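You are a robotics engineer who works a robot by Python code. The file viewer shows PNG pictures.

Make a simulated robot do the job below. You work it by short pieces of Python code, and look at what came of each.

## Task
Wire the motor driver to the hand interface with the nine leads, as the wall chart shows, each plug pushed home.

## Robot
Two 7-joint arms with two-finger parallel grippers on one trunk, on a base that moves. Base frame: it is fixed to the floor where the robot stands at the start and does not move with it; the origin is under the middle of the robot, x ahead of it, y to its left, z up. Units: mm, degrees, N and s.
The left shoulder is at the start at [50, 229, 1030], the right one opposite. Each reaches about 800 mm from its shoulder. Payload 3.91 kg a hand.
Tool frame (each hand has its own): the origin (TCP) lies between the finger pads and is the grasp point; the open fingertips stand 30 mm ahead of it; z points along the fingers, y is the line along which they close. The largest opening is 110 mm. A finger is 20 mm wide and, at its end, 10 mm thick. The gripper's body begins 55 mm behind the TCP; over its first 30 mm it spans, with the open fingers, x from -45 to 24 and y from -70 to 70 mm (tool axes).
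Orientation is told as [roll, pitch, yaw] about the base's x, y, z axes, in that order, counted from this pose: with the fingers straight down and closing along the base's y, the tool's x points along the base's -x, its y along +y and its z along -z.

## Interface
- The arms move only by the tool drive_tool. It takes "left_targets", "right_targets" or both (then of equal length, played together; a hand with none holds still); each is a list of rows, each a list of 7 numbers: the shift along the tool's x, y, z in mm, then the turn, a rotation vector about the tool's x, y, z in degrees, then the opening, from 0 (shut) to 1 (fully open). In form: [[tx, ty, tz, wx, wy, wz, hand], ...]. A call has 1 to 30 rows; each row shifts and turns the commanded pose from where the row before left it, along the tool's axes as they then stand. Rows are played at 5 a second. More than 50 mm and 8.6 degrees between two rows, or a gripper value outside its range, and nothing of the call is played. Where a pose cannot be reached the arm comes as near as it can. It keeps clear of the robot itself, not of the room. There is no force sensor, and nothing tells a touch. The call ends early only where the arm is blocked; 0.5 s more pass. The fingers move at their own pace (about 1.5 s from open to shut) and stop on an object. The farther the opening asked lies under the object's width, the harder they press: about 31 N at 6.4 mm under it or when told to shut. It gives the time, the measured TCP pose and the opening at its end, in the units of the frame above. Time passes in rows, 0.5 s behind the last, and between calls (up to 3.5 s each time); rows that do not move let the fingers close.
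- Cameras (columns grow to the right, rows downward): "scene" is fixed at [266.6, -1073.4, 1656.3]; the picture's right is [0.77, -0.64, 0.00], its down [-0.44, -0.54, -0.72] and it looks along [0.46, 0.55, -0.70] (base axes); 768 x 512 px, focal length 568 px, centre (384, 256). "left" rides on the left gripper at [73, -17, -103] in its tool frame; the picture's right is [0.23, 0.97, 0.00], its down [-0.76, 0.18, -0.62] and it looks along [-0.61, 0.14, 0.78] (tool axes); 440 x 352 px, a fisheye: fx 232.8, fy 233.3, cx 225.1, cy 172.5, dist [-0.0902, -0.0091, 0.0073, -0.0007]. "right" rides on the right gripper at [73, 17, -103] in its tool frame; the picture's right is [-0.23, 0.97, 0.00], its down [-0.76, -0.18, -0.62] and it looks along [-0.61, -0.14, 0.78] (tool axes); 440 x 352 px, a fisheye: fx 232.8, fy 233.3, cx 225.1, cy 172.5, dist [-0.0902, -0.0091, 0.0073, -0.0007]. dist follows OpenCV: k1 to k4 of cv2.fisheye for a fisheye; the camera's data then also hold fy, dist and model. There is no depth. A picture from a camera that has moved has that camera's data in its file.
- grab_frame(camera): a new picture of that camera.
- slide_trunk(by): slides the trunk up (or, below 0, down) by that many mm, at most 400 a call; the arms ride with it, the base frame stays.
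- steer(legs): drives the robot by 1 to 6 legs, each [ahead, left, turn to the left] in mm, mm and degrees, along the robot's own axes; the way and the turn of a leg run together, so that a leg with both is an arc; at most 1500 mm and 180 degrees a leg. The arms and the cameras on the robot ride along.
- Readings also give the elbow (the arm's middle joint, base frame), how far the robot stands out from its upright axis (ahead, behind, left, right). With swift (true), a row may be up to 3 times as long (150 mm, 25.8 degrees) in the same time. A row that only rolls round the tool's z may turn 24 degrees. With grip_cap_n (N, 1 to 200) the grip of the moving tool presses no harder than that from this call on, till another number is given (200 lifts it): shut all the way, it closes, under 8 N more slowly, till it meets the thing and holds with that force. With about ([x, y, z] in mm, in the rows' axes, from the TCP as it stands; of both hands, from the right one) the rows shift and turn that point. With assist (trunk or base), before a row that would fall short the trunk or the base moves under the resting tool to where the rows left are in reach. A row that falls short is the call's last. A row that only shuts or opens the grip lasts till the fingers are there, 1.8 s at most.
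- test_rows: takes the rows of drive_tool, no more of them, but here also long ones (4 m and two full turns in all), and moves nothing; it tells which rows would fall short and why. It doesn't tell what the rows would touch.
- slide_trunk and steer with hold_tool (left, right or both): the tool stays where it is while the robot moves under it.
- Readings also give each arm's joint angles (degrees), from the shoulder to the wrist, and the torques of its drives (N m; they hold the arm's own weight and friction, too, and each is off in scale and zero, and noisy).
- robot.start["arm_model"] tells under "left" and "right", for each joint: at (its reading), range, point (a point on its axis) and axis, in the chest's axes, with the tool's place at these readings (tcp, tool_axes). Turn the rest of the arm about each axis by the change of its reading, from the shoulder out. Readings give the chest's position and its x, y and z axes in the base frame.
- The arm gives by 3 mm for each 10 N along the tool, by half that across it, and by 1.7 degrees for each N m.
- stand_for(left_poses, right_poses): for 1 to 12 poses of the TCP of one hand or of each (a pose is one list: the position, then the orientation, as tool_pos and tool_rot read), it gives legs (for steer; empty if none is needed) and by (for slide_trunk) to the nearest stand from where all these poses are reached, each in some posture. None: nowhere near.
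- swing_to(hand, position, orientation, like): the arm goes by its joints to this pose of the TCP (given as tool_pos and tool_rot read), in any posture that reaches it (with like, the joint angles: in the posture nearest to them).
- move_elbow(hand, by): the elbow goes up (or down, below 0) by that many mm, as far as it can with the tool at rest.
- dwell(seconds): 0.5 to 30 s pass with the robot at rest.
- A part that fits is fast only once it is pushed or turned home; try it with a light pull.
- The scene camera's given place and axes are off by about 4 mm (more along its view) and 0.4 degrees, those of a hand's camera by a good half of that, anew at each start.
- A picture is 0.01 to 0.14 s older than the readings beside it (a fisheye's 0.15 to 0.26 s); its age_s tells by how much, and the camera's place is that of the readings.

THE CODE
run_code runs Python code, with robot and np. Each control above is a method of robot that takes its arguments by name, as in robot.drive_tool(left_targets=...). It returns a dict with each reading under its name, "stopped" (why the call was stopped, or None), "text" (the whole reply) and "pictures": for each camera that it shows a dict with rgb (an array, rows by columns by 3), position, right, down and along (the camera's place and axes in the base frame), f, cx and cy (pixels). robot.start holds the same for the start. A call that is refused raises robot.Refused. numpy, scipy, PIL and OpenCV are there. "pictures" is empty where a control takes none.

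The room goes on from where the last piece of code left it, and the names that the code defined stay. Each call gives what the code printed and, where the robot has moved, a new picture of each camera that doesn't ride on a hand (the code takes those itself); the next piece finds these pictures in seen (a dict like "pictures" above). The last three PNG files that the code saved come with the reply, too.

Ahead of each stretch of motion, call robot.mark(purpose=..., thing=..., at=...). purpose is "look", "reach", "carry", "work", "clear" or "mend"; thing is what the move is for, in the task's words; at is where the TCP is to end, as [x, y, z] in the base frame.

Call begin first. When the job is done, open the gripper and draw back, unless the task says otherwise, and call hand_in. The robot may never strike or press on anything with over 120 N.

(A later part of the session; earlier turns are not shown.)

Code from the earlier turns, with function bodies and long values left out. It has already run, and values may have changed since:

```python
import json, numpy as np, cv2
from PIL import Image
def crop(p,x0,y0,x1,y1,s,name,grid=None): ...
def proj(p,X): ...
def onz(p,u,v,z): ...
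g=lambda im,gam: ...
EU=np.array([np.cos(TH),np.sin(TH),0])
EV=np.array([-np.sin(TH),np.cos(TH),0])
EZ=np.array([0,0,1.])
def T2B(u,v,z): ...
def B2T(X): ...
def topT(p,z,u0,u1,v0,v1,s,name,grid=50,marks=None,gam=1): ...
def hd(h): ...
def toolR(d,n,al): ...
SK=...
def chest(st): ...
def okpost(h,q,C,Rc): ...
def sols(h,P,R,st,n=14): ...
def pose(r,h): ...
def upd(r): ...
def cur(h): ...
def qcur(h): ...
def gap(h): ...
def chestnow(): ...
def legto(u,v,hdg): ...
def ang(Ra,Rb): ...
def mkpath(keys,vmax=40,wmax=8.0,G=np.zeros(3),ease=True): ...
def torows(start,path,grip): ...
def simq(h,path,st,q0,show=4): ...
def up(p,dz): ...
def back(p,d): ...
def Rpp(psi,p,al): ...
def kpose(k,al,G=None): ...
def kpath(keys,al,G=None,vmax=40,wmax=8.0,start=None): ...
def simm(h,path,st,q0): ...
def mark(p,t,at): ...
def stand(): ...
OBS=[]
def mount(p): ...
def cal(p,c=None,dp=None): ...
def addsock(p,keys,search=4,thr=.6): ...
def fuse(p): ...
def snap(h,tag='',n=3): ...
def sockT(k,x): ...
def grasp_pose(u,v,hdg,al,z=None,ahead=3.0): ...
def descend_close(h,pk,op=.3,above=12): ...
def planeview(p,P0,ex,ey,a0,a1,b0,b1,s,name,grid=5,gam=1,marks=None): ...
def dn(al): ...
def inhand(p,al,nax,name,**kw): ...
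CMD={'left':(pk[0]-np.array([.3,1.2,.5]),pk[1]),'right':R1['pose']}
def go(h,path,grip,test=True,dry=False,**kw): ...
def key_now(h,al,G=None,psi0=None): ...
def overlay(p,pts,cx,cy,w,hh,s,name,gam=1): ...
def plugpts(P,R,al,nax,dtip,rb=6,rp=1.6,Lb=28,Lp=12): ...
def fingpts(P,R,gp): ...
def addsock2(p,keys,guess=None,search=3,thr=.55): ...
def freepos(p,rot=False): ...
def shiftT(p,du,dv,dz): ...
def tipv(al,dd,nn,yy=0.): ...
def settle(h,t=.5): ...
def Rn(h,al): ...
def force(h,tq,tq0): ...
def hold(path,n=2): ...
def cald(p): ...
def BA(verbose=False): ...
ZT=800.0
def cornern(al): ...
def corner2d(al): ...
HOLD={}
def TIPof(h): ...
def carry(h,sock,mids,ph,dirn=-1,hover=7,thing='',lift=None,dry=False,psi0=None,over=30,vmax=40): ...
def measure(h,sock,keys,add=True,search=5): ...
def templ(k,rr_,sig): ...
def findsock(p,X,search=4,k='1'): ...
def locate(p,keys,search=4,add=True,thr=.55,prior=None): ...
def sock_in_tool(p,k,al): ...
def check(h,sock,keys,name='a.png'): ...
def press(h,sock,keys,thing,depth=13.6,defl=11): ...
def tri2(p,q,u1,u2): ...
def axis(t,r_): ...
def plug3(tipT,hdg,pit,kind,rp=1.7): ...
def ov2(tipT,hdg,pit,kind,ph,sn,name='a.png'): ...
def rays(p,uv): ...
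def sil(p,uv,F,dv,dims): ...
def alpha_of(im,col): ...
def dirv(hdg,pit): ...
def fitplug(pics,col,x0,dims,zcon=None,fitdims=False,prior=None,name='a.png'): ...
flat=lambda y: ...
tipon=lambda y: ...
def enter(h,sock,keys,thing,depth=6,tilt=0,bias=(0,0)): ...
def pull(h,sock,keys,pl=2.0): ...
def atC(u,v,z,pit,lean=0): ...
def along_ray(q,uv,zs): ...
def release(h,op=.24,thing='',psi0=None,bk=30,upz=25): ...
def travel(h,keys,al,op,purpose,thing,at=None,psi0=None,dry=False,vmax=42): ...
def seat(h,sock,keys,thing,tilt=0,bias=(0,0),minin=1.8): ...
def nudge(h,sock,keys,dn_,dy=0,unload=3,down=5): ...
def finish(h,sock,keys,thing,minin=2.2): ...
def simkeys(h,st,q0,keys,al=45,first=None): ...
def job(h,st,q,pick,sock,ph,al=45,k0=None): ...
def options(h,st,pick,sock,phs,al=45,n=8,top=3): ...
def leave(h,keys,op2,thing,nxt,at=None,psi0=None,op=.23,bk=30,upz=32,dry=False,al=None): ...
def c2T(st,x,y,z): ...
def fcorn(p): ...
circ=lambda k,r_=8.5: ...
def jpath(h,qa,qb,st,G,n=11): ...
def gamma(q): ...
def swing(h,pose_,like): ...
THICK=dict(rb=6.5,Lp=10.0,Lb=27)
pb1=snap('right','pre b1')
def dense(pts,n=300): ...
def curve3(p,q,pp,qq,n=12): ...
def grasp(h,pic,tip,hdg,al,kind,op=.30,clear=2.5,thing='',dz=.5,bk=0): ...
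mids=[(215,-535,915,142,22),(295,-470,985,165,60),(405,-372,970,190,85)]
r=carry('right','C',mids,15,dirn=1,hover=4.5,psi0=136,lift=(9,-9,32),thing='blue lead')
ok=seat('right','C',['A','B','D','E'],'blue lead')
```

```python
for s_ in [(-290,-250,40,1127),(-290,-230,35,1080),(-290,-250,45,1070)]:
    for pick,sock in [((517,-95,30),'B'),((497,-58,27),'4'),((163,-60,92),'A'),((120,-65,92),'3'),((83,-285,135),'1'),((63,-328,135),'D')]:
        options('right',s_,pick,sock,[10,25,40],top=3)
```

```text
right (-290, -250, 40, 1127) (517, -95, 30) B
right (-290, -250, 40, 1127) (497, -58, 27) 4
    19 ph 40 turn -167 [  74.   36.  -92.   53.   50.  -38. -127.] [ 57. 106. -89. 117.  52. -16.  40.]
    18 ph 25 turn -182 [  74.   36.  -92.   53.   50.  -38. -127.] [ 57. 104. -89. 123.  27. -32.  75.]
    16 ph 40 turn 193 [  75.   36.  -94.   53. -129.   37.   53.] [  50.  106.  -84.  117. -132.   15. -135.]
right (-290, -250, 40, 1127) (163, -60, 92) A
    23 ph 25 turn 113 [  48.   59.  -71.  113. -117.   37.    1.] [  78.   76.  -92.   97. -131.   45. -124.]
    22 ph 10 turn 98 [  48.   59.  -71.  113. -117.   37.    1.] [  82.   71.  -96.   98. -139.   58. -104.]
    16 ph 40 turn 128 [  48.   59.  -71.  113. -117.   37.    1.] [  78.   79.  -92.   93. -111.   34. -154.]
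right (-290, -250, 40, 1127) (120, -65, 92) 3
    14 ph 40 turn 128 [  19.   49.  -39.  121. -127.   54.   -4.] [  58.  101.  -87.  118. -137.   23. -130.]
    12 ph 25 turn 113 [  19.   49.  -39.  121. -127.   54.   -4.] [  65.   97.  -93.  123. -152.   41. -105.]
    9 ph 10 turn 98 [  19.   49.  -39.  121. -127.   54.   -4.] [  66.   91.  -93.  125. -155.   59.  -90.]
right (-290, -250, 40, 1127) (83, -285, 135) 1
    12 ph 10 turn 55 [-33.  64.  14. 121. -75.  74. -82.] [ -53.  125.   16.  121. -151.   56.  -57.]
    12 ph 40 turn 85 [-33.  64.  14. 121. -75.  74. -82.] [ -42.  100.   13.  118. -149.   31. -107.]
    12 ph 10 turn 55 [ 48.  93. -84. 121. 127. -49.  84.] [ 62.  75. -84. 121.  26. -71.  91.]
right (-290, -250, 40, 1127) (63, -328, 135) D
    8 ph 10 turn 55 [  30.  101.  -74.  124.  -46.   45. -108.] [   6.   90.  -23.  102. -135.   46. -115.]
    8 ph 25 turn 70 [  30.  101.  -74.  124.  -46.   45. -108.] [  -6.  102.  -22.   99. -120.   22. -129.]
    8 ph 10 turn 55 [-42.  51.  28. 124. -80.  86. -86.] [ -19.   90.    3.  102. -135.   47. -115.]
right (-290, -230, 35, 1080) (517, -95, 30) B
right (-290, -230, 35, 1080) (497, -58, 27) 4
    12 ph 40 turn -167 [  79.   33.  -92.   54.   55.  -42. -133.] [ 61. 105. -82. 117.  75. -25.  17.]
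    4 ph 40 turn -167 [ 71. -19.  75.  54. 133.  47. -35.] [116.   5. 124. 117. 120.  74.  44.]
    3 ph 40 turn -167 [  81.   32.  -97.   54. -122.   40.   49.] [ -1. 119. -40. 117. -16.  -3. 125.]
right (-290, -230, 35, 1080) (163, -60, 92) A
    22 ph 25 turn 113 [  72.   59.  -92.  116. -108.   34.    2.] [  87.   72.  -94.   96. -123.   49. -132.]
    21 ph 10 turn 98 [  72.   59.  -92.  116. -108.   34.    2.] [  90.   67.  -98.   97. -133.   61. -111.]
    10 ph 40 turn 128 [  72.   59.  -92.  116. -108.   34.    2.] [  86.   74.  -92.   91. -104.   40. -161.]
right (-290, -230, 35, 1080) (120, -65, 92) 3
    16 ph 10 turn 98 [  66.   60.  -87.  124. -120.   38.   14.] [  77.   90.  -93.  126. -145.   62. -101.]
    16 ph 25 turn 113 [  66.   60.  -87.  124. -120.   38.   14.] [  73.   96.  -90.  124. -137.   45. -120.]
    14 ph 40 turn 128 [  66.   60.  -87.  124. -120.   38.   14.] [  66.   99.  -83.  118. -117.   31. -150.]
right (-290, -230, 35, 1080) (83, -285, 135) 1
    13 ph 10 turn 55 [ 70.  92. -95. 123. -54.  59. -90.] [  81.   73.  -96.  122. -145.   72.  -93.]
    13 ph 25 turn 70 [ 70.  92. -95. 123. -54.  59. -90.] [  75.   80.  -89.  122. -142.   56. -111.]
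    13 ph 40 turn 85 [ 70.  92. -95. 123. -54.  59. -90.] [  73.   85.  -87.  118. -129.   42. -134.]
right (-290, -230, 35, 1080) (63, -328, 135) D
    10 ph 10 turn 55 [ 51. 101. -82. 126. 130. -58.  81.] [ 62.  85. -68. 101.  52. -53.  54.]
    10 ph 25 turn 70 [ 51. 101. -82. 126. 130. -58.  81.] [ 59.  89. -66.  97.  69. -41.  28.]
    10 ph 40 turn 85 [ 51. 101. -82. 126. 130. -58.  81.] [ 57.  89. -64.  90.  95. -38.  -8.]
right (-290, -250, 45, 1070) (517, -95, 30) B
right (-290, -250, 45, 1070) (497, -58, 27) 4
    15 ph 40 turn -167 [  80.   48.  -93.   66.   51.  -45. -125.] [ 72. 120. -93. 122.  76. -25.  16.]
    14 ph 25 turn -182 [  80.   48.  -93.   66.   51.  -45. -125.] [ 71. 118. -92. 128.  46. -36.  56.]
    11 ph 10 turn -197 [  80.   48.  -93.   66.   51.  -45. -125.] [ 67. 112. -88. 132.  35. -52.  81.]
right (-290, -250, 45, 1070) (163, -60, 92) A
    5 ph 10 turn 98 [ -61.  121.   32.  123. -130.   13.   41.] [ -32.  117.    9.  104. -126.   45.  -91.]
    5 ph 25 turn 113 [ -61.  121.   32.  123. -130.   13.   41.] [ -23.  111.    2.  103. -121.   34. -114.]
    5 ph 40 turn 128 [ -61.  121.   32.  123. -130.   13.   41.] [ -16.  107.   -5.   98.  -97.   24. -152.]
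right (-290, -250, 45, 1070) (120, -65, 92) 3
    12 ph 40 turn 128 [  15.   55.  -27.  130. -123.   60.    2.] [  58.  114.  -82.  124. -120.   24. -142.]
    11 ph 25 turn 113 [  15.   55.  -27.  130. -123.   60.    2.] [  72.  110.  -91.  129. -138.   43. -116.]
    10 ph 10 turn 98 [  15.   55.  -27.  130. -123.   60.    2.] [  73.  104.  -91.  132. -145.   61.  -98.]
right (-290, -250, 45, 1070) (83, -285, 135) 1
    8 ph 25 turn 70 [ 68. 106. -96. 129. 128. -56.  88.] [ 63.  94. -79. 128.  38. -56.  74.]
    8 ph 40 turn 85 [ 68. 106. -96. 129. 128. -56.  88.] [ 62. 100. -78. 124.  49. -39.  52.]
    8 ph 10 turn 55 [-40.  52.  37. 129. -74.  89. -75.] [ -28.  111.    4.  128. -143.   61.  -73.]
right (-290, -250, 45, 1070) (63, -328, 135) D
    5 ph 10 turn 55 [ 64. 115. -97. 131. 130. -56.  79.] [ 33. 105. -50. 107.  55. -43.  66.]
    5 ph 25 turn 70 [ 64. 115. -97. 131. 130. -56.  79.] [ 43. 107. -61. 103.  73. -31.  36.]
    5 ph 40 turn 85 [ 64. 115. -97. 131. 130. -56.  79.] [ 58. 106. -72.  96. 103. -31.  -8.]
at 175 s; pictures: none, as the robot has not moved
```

```python
def chain(h,st,q,k,jobs,ph=15,dirn=1,verbose=True):
    worst=99
    for pick,sock,*o in jobs:
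        u,v,psi=pick; s=SK[sock]; ph_=o[0] if o else ph; pe=ph_+180*dirn
        far=u>400
        mid=((k[0]+u)/2-(70 if far else 30),(k[1]+v)/2,970,(k[3]+psi)/2,42)
        a=simkeys(h,st,q,[k,mid,(u,v,890,psi,4),(u,v,806,psi,0)])
        mid=((s[0]+u)/2-(70 if far else 20),(s[1]+v)/2,960,(pe+psi)/2,48)
        b=simkeys(h,st,a['q'],[(u,v,806,psi,0),(u,v,850,psi,4),mid,(s[0],s[1],s[2]+60,pe,90),(s[0],s[1],s[2]+16,pe,90)])
        if verbose: print(f"  {pick}->{sock}: pick m{a['m']} e{a['e']} {a['ok']} {a['q']} | ins m{b['m']} e{b['e']} {b['ok']} {b['q']}")
        q=b['q']; k=(s[0]-30,s[1]-8,s[2]+50,pe,90)
    return q,k
J=[((517,-95,30),'B',20),((497,-58,27),'4',20),((120,-65,92),'3'),((163,-60,110),'A'),((83,-285,135),'1'),((63,-328,160),'D')]
for s_ in [(-290,-185,25,1127),(-290,-185,25,1075),(-290,-200,30,1100),(-290,-150,22,1090)]:
    print(s_); S=[x for x in sols('right',*kpose((370,-200,980,195,80),45),s_,14) if x[1][5]>0 and x[1][1]<90 and x[1][0]>0]
    chain('right',s_,S[0][1],(370,-200,980,195,80),J)
```

```text
(-290, -185, 25, 1127)
  (517, -95, 30)->B: pick m23 e0.0 True [  74.   20.  -91.   33. -105.   30.   16.] | ins m5 e1.8 True [  83.   64.  -97.   89. -125.   41. -132.]
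  (497, -58, 27)->4: pick m22 e0.0 True [  76.   17.  -96.   36. -114.   32.   34.] | ins m22 e0.0 True [  66.   88.  -90.  114. -142.   37. -120.]
  (120, -65, 92)->3: pick m16 e0.0 True [  59.   52.  -86.  116. -115.   35.   -2.] | ins m16 e0.0 True [  69.   80.  -91.  116. -148.   48. -108.]
  (163, -60, 110)->A: pick m17 e0.0 True [ 63.  47. -83.  97. -76.  45. -51.] | ins m25 e0.0 True [  85.   57.  -99.   88. -132.   47. -119.]
  (83, -285, 135)->1: pick m20 e0.0 True [ 59.  80. -88. 112. -57.  63. -97.] | ins m14 e0.0 True [  74.   66.  -94.  114. -150.   59. -101.]
  (63, -328, 160)->D: pick m17 e0.0 True [  62.   77.  -90.  109.  -61.   80. -113.] | ins m15 e0.0 True [  76.   74.  -89.   90. -123.   40. -137.]
(-290, -185, 25, 1075)
  (517, -95, 30)->B: pick m19 e0.0 True [  80.   25.  -92.   42. -107.   35.   21.] | ins m2 e32.0 True [ 97.   8. -83.   4. -86.  87. -53.]
  (497, -58, 27)->4: pick m2 e215.4 True [  96.   16.  -97.    4.  -90.   81. -170.] | ins m2 e36.7 True [ 83.   1. -94.   4. -87.  43.   1.]
  (120, -65, 92)->3: pick m2 e350.3 True [  95.   24. -105.    4.  -79.   97. -170.] | ins m2 e293.0 True [  75.   -2.  -36.    4. -100.  103.  -78.]
  (163, -60, 110)->A: pick m2 e334.6 True [  94.   19.  -95.    4.  -90.   98. -170.] | ins m2 e206.6 True [ 76.   0. -38.   4. -97. 105. -92.]
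  (83, -285, 135)->1: pick m2 e206.2 True [  97.   13.  -97.    4.  -90.   83. -170.] | ins m2 e280.5 True [  68.   21. -145.    4.    5.  113. -136.]
  (63, -328, 160)->D: pick m2 e318.5 True [  95.   10.  -95.    4.  -90.   98. -170.] | ins m2 e301.1 True [  68.   19. -145.    4.    3.  113. -156.]
(-290, -200, 30, 1100)
  (517, -95, 30)->B: pick m2 e46.3 True [ 65. -21.  35.  90. 126. 109. 170.] | ins m2 e312.1 True [ 96. -19. 145.  71. 162.  20. 170.]
  (497, -58, 27)->4: pick m2 e28.0 True [125. -21. 131.  90.  63.  45. 170.] | ins m2 e306.0 True [ 96. -21. 145.  65. 162.  10. 170.]
  (120, -65, 92)->3: pick m2 e29.8 False [150. -21. 145. 123.  54.  40. 158.] | ins m2 e171.3 True [107. -21. 145. 126. 118.  99. 170.]
  (163, -60, 110)->A: pick m2 e28.3 False [146. -21. 145. 124.  74.  32. 132.] | ins m2 e146.4 True [108. -21. 145. 113. 111.  91. 170.]
  (83, -285, 135)->1: pick m2 e15.2 True [143. -21. 140. 110.  47.  64. 170.] | ins m2 e22.7 True [141. -21. 138. 125.  56.  69. 170.]
  (63, -328, 160)->D: pick m2 e21.6 True [133. -21. 145. 128. 134.  42.  68.] | ins m2 e0.0 True [106.  -5. 120.  95. 127.  54.  83.]
(-290, -150, 22, 1090)
  (517, -95, 30)->B: pick m20 e0.0 True [  78.   24.  -91.   40. -104.   34.   15.] | ins m2 e20.0 True [ 95.   8. -82.   4. -85.  82. -48.]
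  (497, -58, 27)->4: pick m2 e214.9 True [  94.   16.  -95.    4.  -91.   78. -170.] | ins m2 e36.7 True [ 81.   1. -91.   4. -87.  42.  -4.]
  (120, -65, 92)->3: pick m2 e346.0 True [  91.   24.  -80.    4. -103.   95. -170.] | ins m2 e292.3 True [  72.   -2.   27.    4. -162.  106.  -85.]
  (163, -60, 110)->A: pick m2 e332.4 True [  90.   18.  -23.    4. -162.   96. -170.] | ins m2 e205.3 True [  73.    0.  -10.    4. -125.  107.  -97.]
  (83, -285, 135)->1: pick m2 e206.0 True [  95.   13.  -96.    4.  -90.   81. -170.] | ins m2 e264.3 True [  66.   23. -145.    4.    4.  113. -141.]
  (63, -328, 160)->D: pick m2 e318.1 True [  93.   10.  -95.    4.  -90.   95. -170.] | ins m2 e287.2 True [  66.   21. -145.    4.    1.  113. -162.]
at 175 s; pictures: none, as the robot has not moved
```

```python
k0=key_now('right',45,psi0=195); b=hd(k0[3]); b=np.array([b@EU,b@EV])
ks=[k0,(k0[0]+22*b[0],k0[1]+22*b[1],k0[2]+24,k0[3],90),(k0[0]+50*b[0],k0[1]+50*b[1],k0[2]+62,k0[3],90),(345,-425,1030,160,68)]
path=kpath(ks,45,vmax=36); print(simm('right',path,stand(),qcur('right')))
if go('right',path,.25,dry=True):
    mark('clear','blue lead',path[-1][0]); r=go('right',[CMD['right']]*2+path,.25,test=False)
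    ps=snap('scene','afterC'); crop(g(ps['rgb'],.75),340,150,580,400,5,'a.png',20)
    p=snap('right','afterC'); crop(g(p['rgb'],.8),0,0,440,260,3,'b.png')
```

```text
{'m': 28, 'e': np.float64(0.0), 'ok': True, 'jump': 10, 'q': array([ 107.,   23., -101.,   66.,  -96.,   87., -104.])}
test ok 10
t=178.2 rows=12 errT=[-0.7 -0.7  1.2] ang=0.14 gap=27.5 q=[  96.   24.  -81.   67. -112.   97. -106.] tq=[14.04, -0.3, 3.47, 0.06, -0.43, -0.12, -0.04]
at 178 s; pictures: scene, a.png, b.png
```

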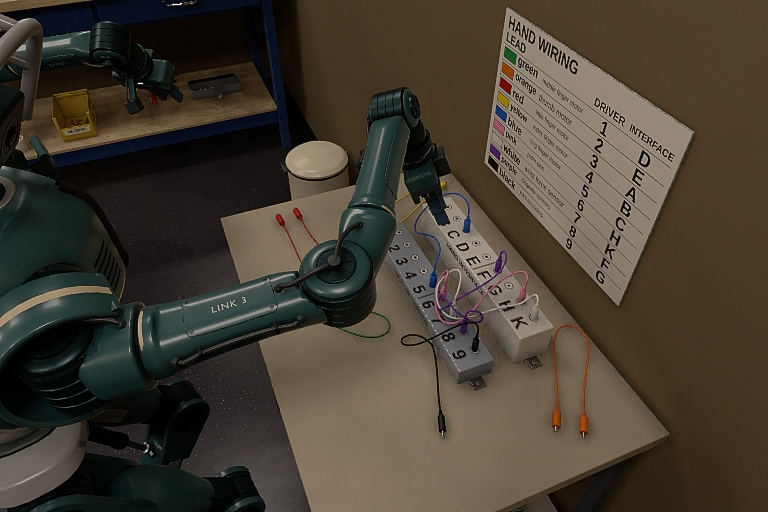

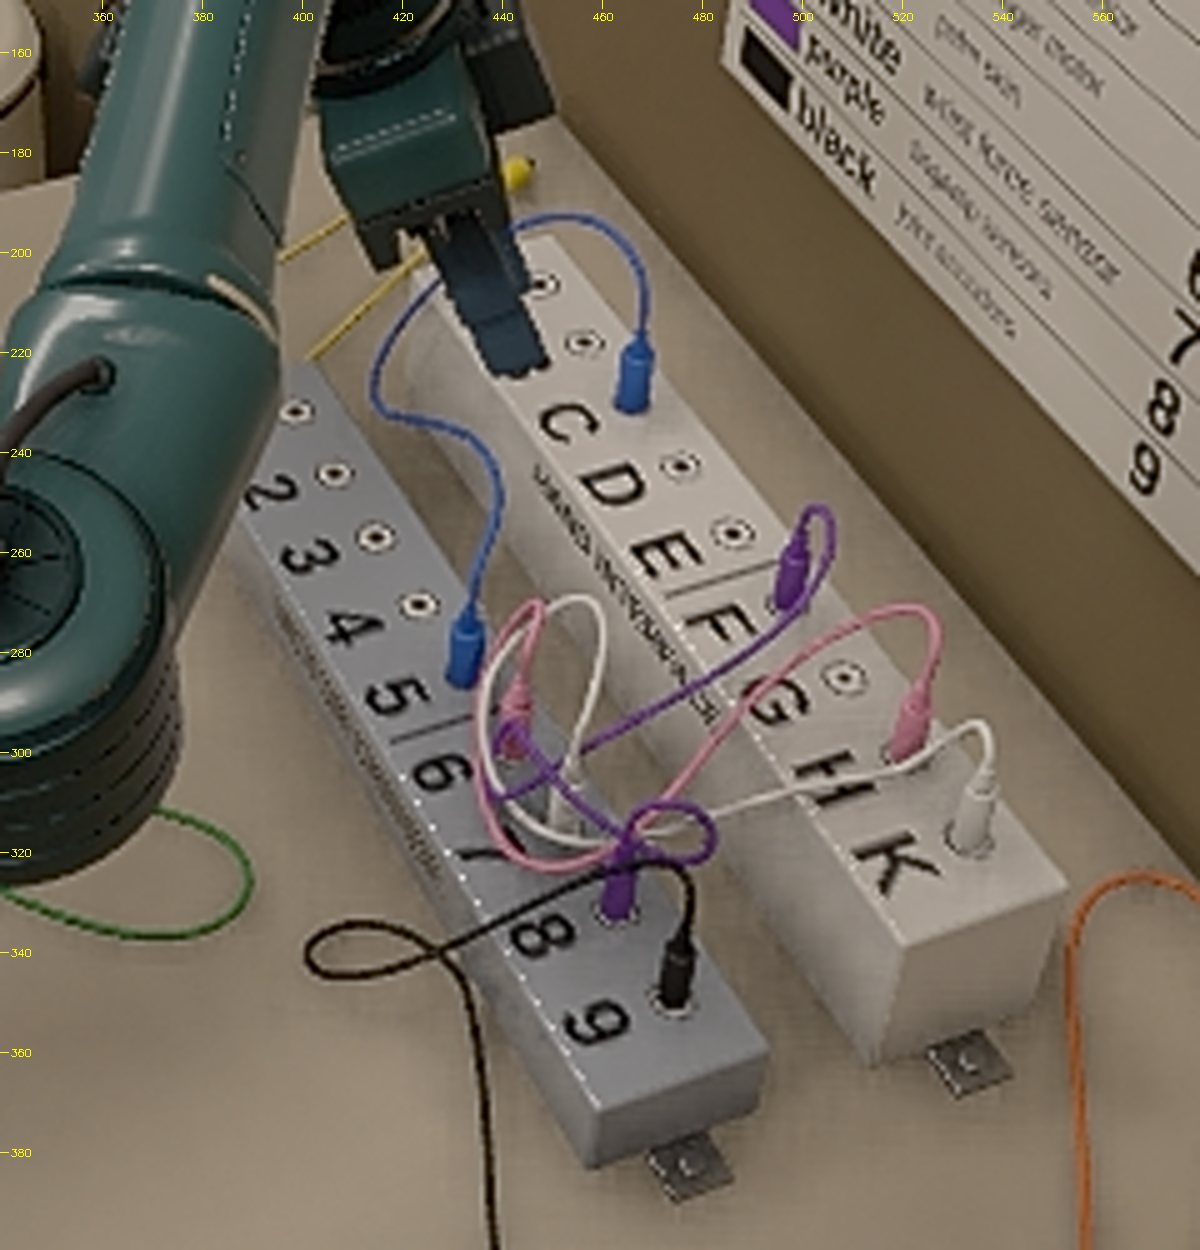

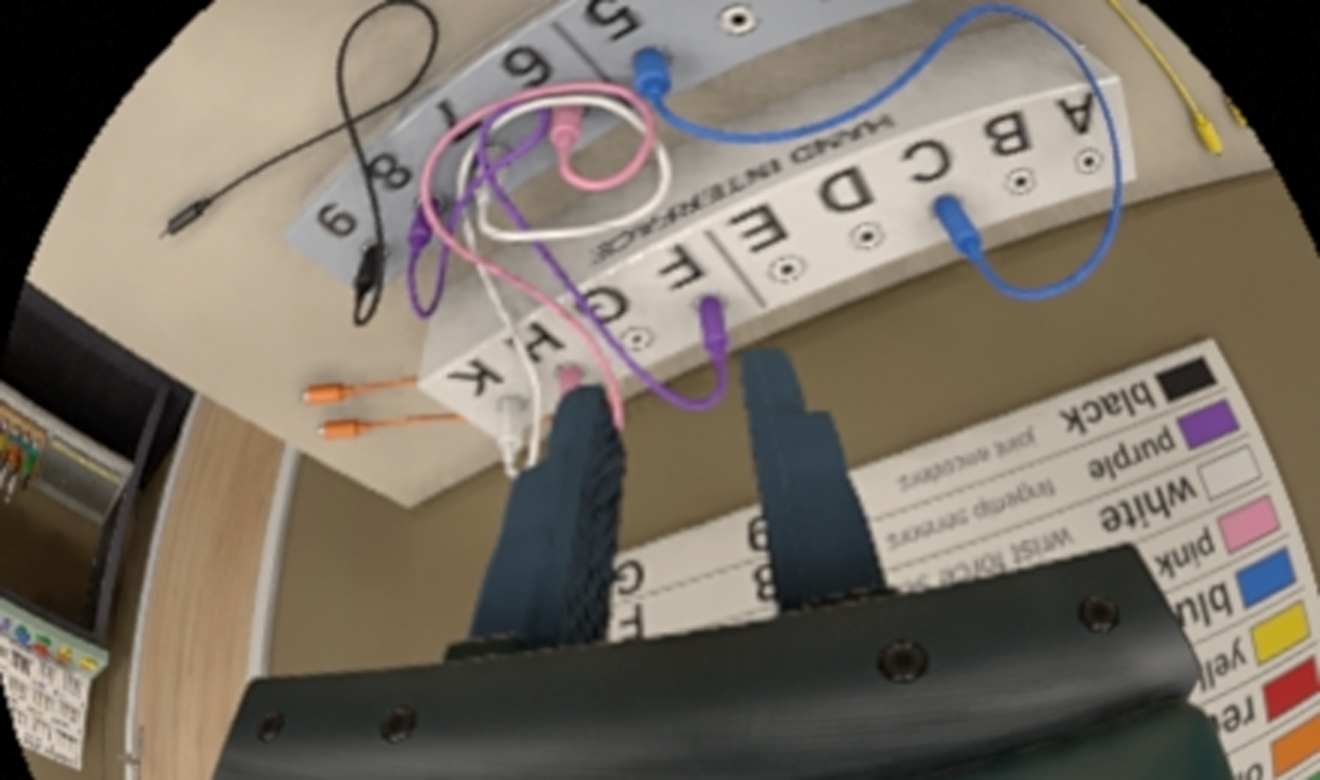

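```python
def Z(pts,x0,y0,s): return [(x0+x/s-.5,y0+y/s-.5) for x,y in pts]
def curve3(p,q,pp,qq,n=14,zr=(800,1020)):
    """match two traced curves in order (dynamic programming); returns table points"""
    P_=cald(p); Q_=cal(q); A=dense(pp,n); Bq=dense(qq,200); zs=np.arange(*zr,1.); C_=[];XX=[]
    for uv in A:
        X=np.array([onz(P_,*uv,z) for z in zs]); D=np.linalg.norm(proj(Q_,X)[:,None]-Bq[None],axis=2); C_.append(D.min(0)**2); XX.append(X[D.argmin(0)])
    C_=np.array(C_); XX=np.array(XX); acc=C_[0].copy(); bp=[]
    for i in range(1,n):
        M=acc[:,None]+.002*np.linalg.norm(XX[i-1][:,None]-XX[i][None],axis=2)**2+1e6*(np.arange(200)[:,None]>np.arange(200)[None]); bp.append(M.argmin(0)); acc=M.min(0)+C_[i]
    j=[acc.argmin()]
    for b_ in bp[::-1]: j.append(b_[j[-1]])
    j=j[::-1]; return np.array([np.r_[B2T(XX[i,j[i]]),np.sqrt(C_[i,j[i]])] for i in range(n)])
BLUE=curve3(p,ps,Z([(657,100),(690,127),(760,137),(850,115),(910,70),(955,22),(1000,10),(1060,35),(1100,100),(1118,190),(1095,265),(1035,296),(990,278),(972,252)],0,0,3),
  Z([(470,608),(485,555),(499,495),(480,443),(430,423),(383,408),(376,375),(400,322),(440,283),(515,228),(565,216),(620,240),(645,290),(641,340)],340,150,5),16); print(BLUE.round())
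leg=legto(-291,-180,27); print(leg)
mark('reach','yellow lead',T2B(517,-95,830))
r=upd(robot.steer(legs=[leg])); print(np.round(stand(),1))
for h in('left','right'): CMD[h]=snap(h,'stand3')['pose']
pr=OBS[-1]; crop(g(pr['rgb'],.9),0,0,440,260,3,'a.png',20)
print(np.round(key_now('right',45,psi0=170)),qcur('right'))
ps=snap('scene','stand3')
```

```text
[[ 338. -417.  882.    0.]
 [ 350. -407.  902.    0.]
 [ 361. -391.  904.    0.]
 [ 370. -371.  900.    0.]
 [ 368. -349.  902.    0.]
 [ 367. -325.  888.    0.]
 [ 363. -296.  869.    0.]
 [ 368. -263.  857.    0.]
 [ 384. -241.  861.    0.]
 [ 404. -237.  876.    0.]
 [ 420. -245.  898.    0.]
 [ 434. -258.  919.    0.]
 [ 449. -276.  934.    0.]
 [ 452. -304.  945.    0.]
 [ 455. -327.  935.    0.]
 [ 451. -335.  910.    1.]]
[109.75432025778619, 186.26178554778278, 12.3]
[-291.8 -181.2   27.6 1127.6]
[ 372.  -67. 1030.  173.   68.] [  95.7   24.3  -80.8   66.8 -112.2   97.  -106.2]
at 181 s; pictures: scene, a.png
```

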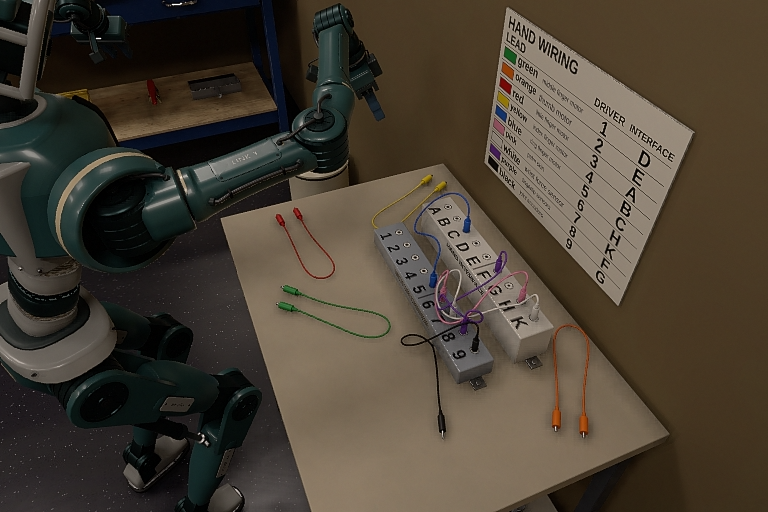

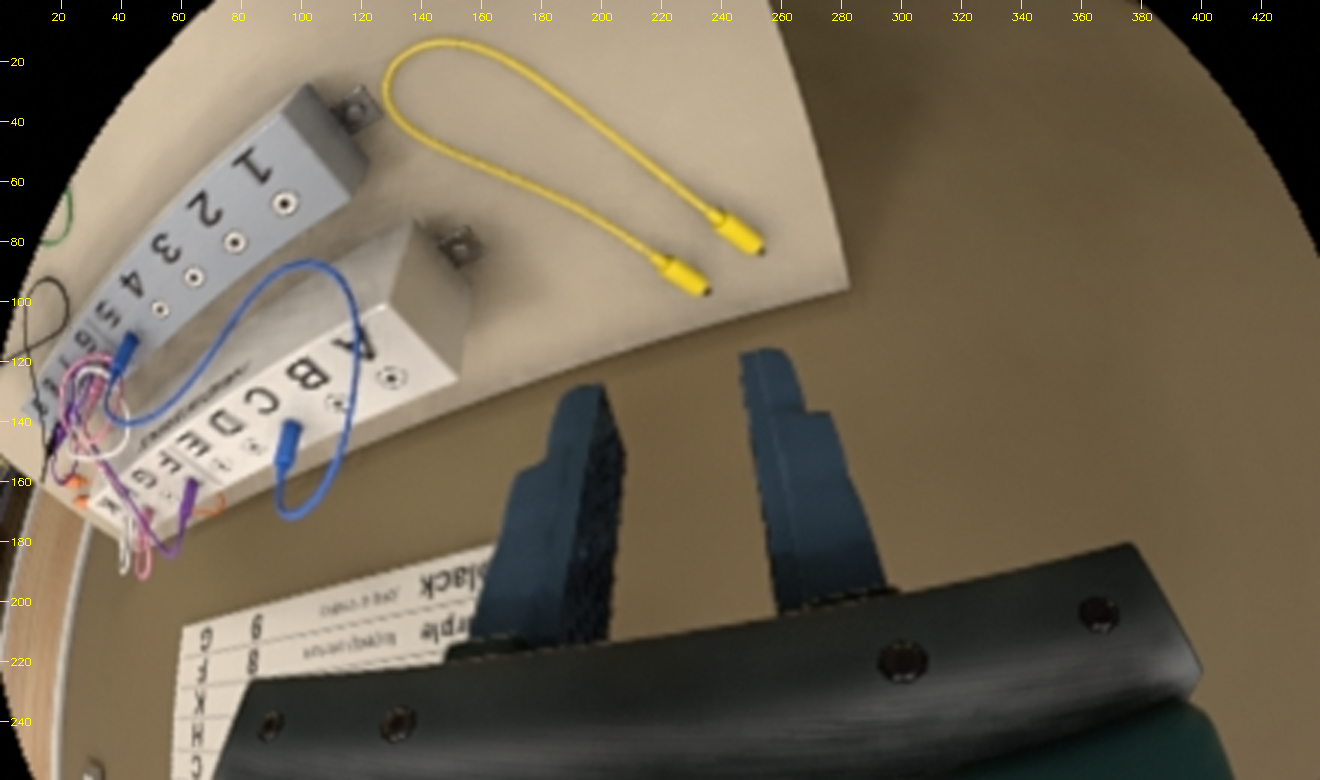

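```python
a_=topT(cal(ps),806.5,450,580,-150,-10,5,None,10,gam=.75); b_=topT(cal(pr),806.5,450,580,-150,-10,5,None,10)
Image.fromarray(np.hstack([a_,b_])).save('a.png')
ks=[(385,-100,990,105,28),(455,-108,925,48,7),(510,-98,880,31,1),(517,-95,851,30,0)]
travel('right',ks,45,.28,'reach','yellow lead',psi0=173,dry=True)
```

```text
[ 372.  -67. 1030.  173.   68.] {'m': 18, 'e': np.float64(0.0), 'ok': True, 'jump': 10, 'q': array([  78.,   30.,  -90.,   47., -111.,   35.,   24.])}
test ok 22
at 181 s; pictures: scene, a.png
```

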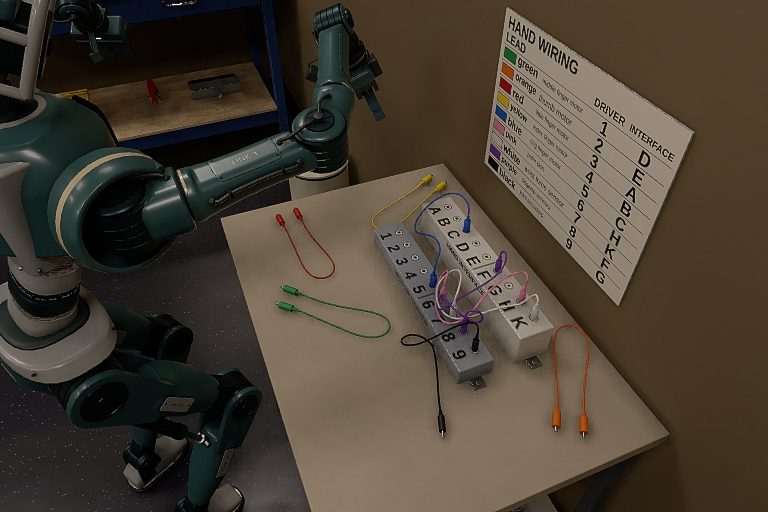

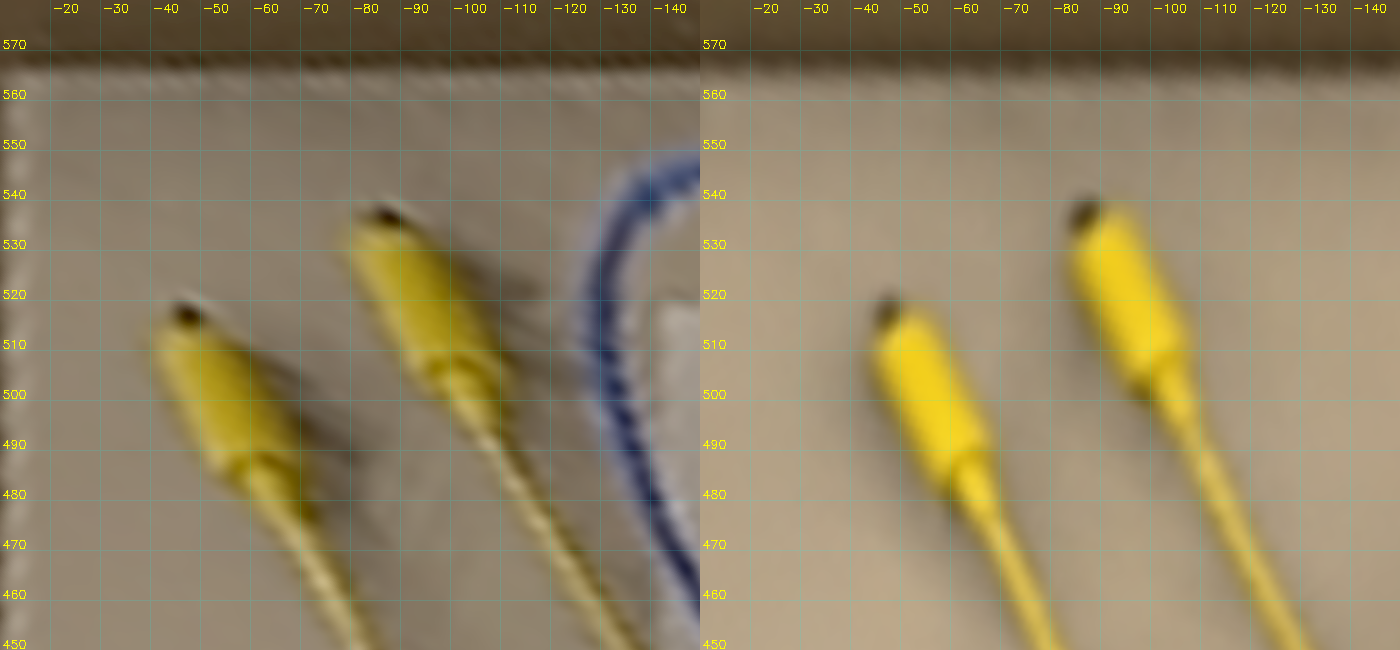

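```python
ks=[(385,-100,990,105,28),(455,-108,925,46,7),(511,-99,880,27,1),(518,-96,851,25,0)]
r=travel('right',ks,45,.28,'reach','yellow lead',at=T2B(518,-96,820),psi0=173)
py=snap('right','pre y2'); topT(cal(py),806.5,485,550,-125,-65,14,'a.png',5); crop(py,0,0,440,260,3,'b.png',20)
```

```text
t=185.8 rows=24 errT=[-0.7 -0.7  2.2] ang=0.18 gap=29.5 q=[  69.   28.  -67.   48. -132.   45.   27.] tq=[13.99, 2.27, 2.95, 1.97, -0.22, -0.8, -0.04]
at 186 s; pictures: scene, a.png, b.png
```

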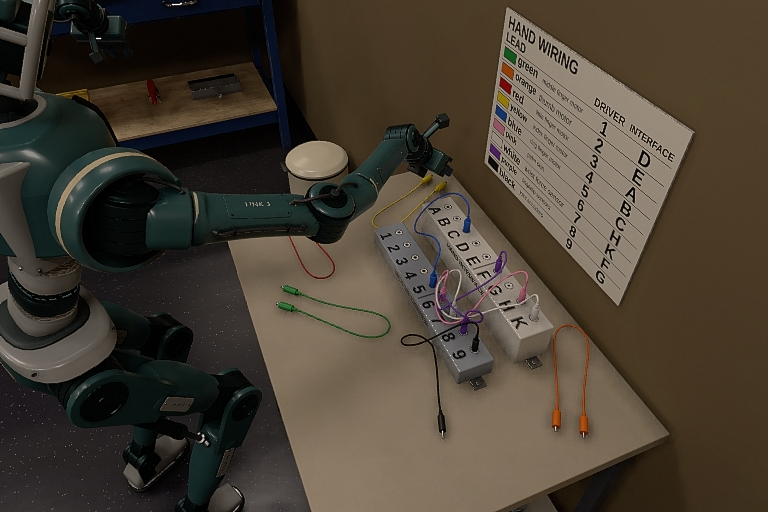

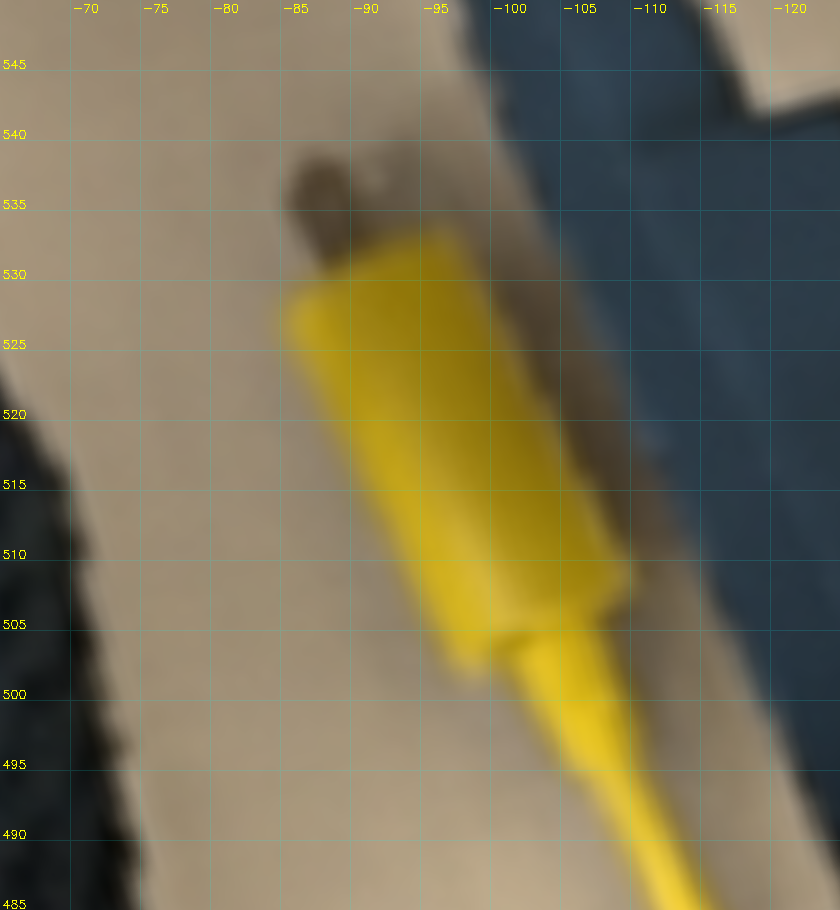

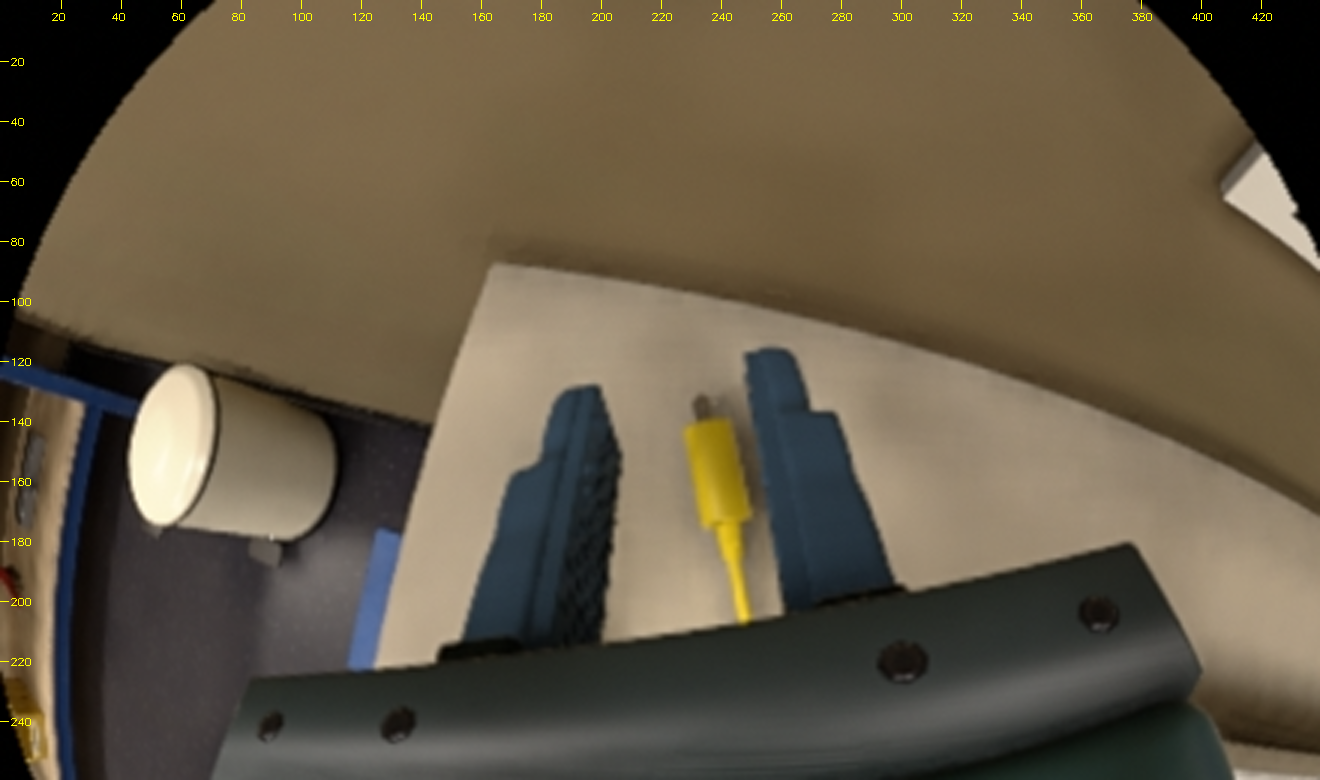

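```python
r=grasp('right',py,(538.6,-87.2),26.5,45,THICK,op=.268,thing='yellow lead',dz=.9)
```

```text
t=187.8 rows=7 errT=[-0.1 -1.3  1.5] ang=0.21 gap=12.6 q=[  65.   26.  -67.   43. -130.   38.   24.] tq=[13.94, 2.76, 2.87, 1.8, -0.21, -0.91, 0.01]
corner z 800.31 chest [0.0, 0.0, 1.0] n 21.798712973594043 d 40.7842712474619
at 188 s; pictures: scene, a.png, b.png
```

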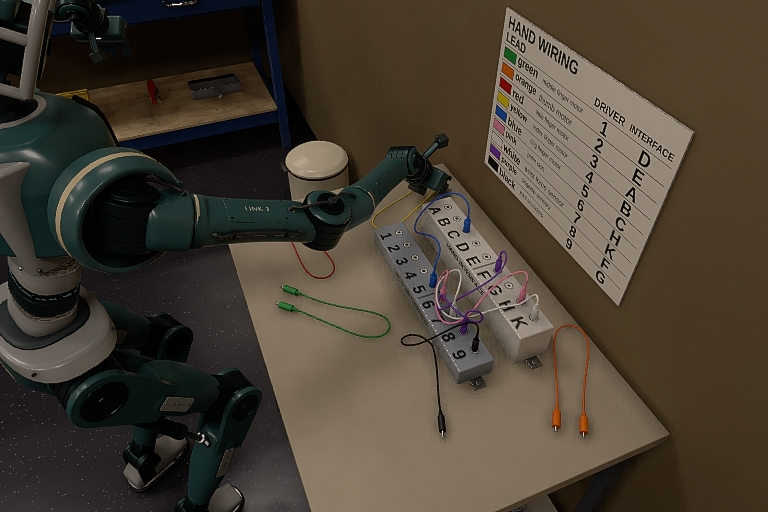

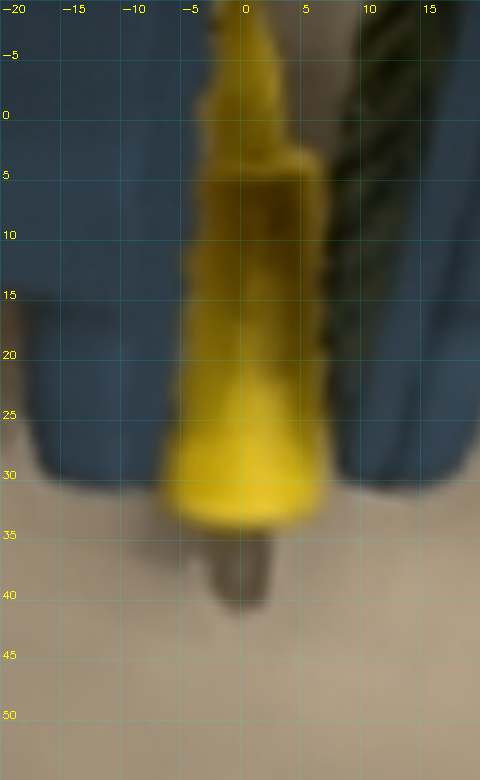

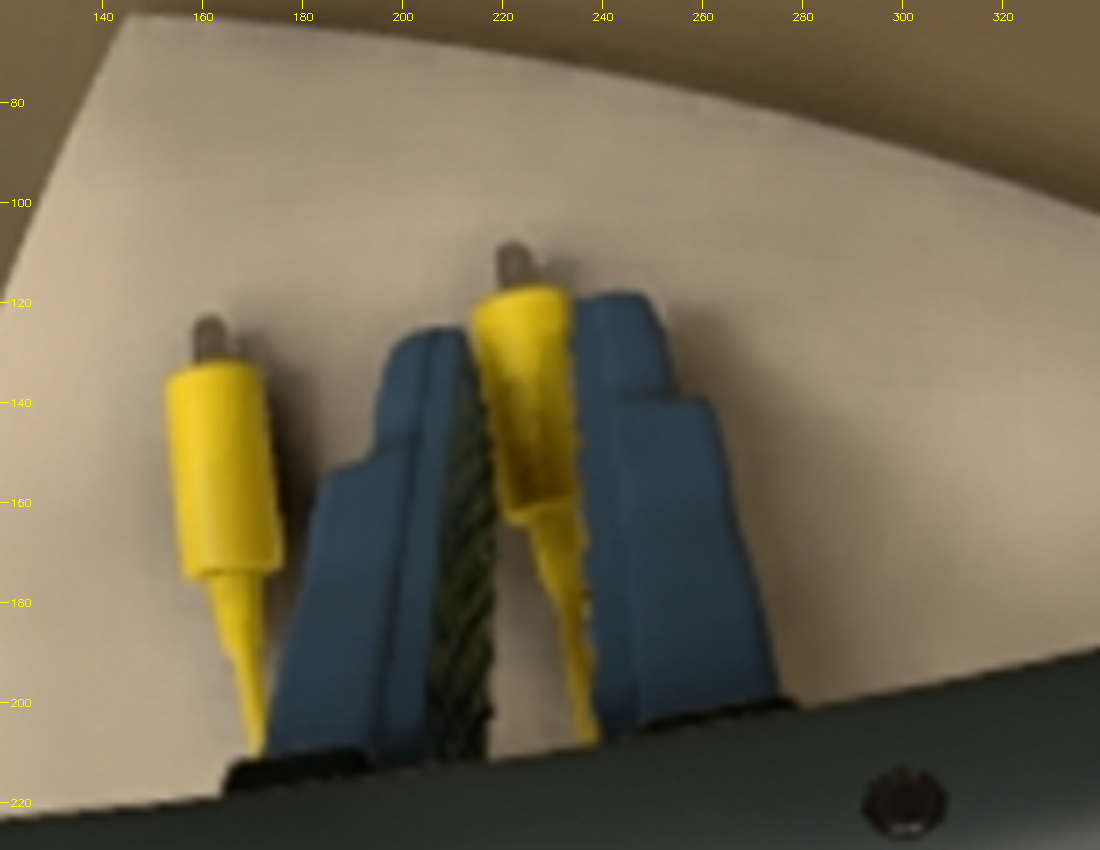

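```python
HOLD['right'].update(d=41.0,n=21.3,y=.1)
mids=[(455,-115,900,60,22),(400,-170,940,120,52),(398,-262,945,175,82),(422,-298,915,200,90),(438,-294,891,200,90)]
if carry('right','B',mids,20,dirn=1,hover=4.5,over=9,psi0=26,lift=(-14,-7,35),thing='yellow lead',dry=True):
  r=carry('right','B',mids,20,dirn=1,hover=4.5,over=9,psi0=26,lift=(-14,-7,35),thing='yellow lead')
  if r:
    p=measure('right','B',['A','B','D','E'],search=3)
    ps=snap('scene','hoverB'); crop(g(ps['rgb'],.7),340,140,540,330,6,'c.png',20)
```

```text
{'m': 22, 'e': np.float64(0.0), 'ok': True, 'jump': 10, 'q': array([  83.,   70.,  -94.,   91., -124.,   43., -134.])}
test ok 28
t=194.0 rows=30 errT=[-1.5 -0.2 -0.6] ang=0.23 gap=12.1 q=[  78.   70.  -88.   92. -124.   44. -135.] tq=[9.1, 3.2, 4.6, 0.79, -0.33, -0.81, -0.02]
A:0.80 B:0.73 D:0.84 E:0.84 dpT [-0.66  1.55 -0.77] maxres px 0.14
tip-socket [-1.85  1.23  2.39]
at 194 s; pictures: scene, a.png, b.png, c.png
```

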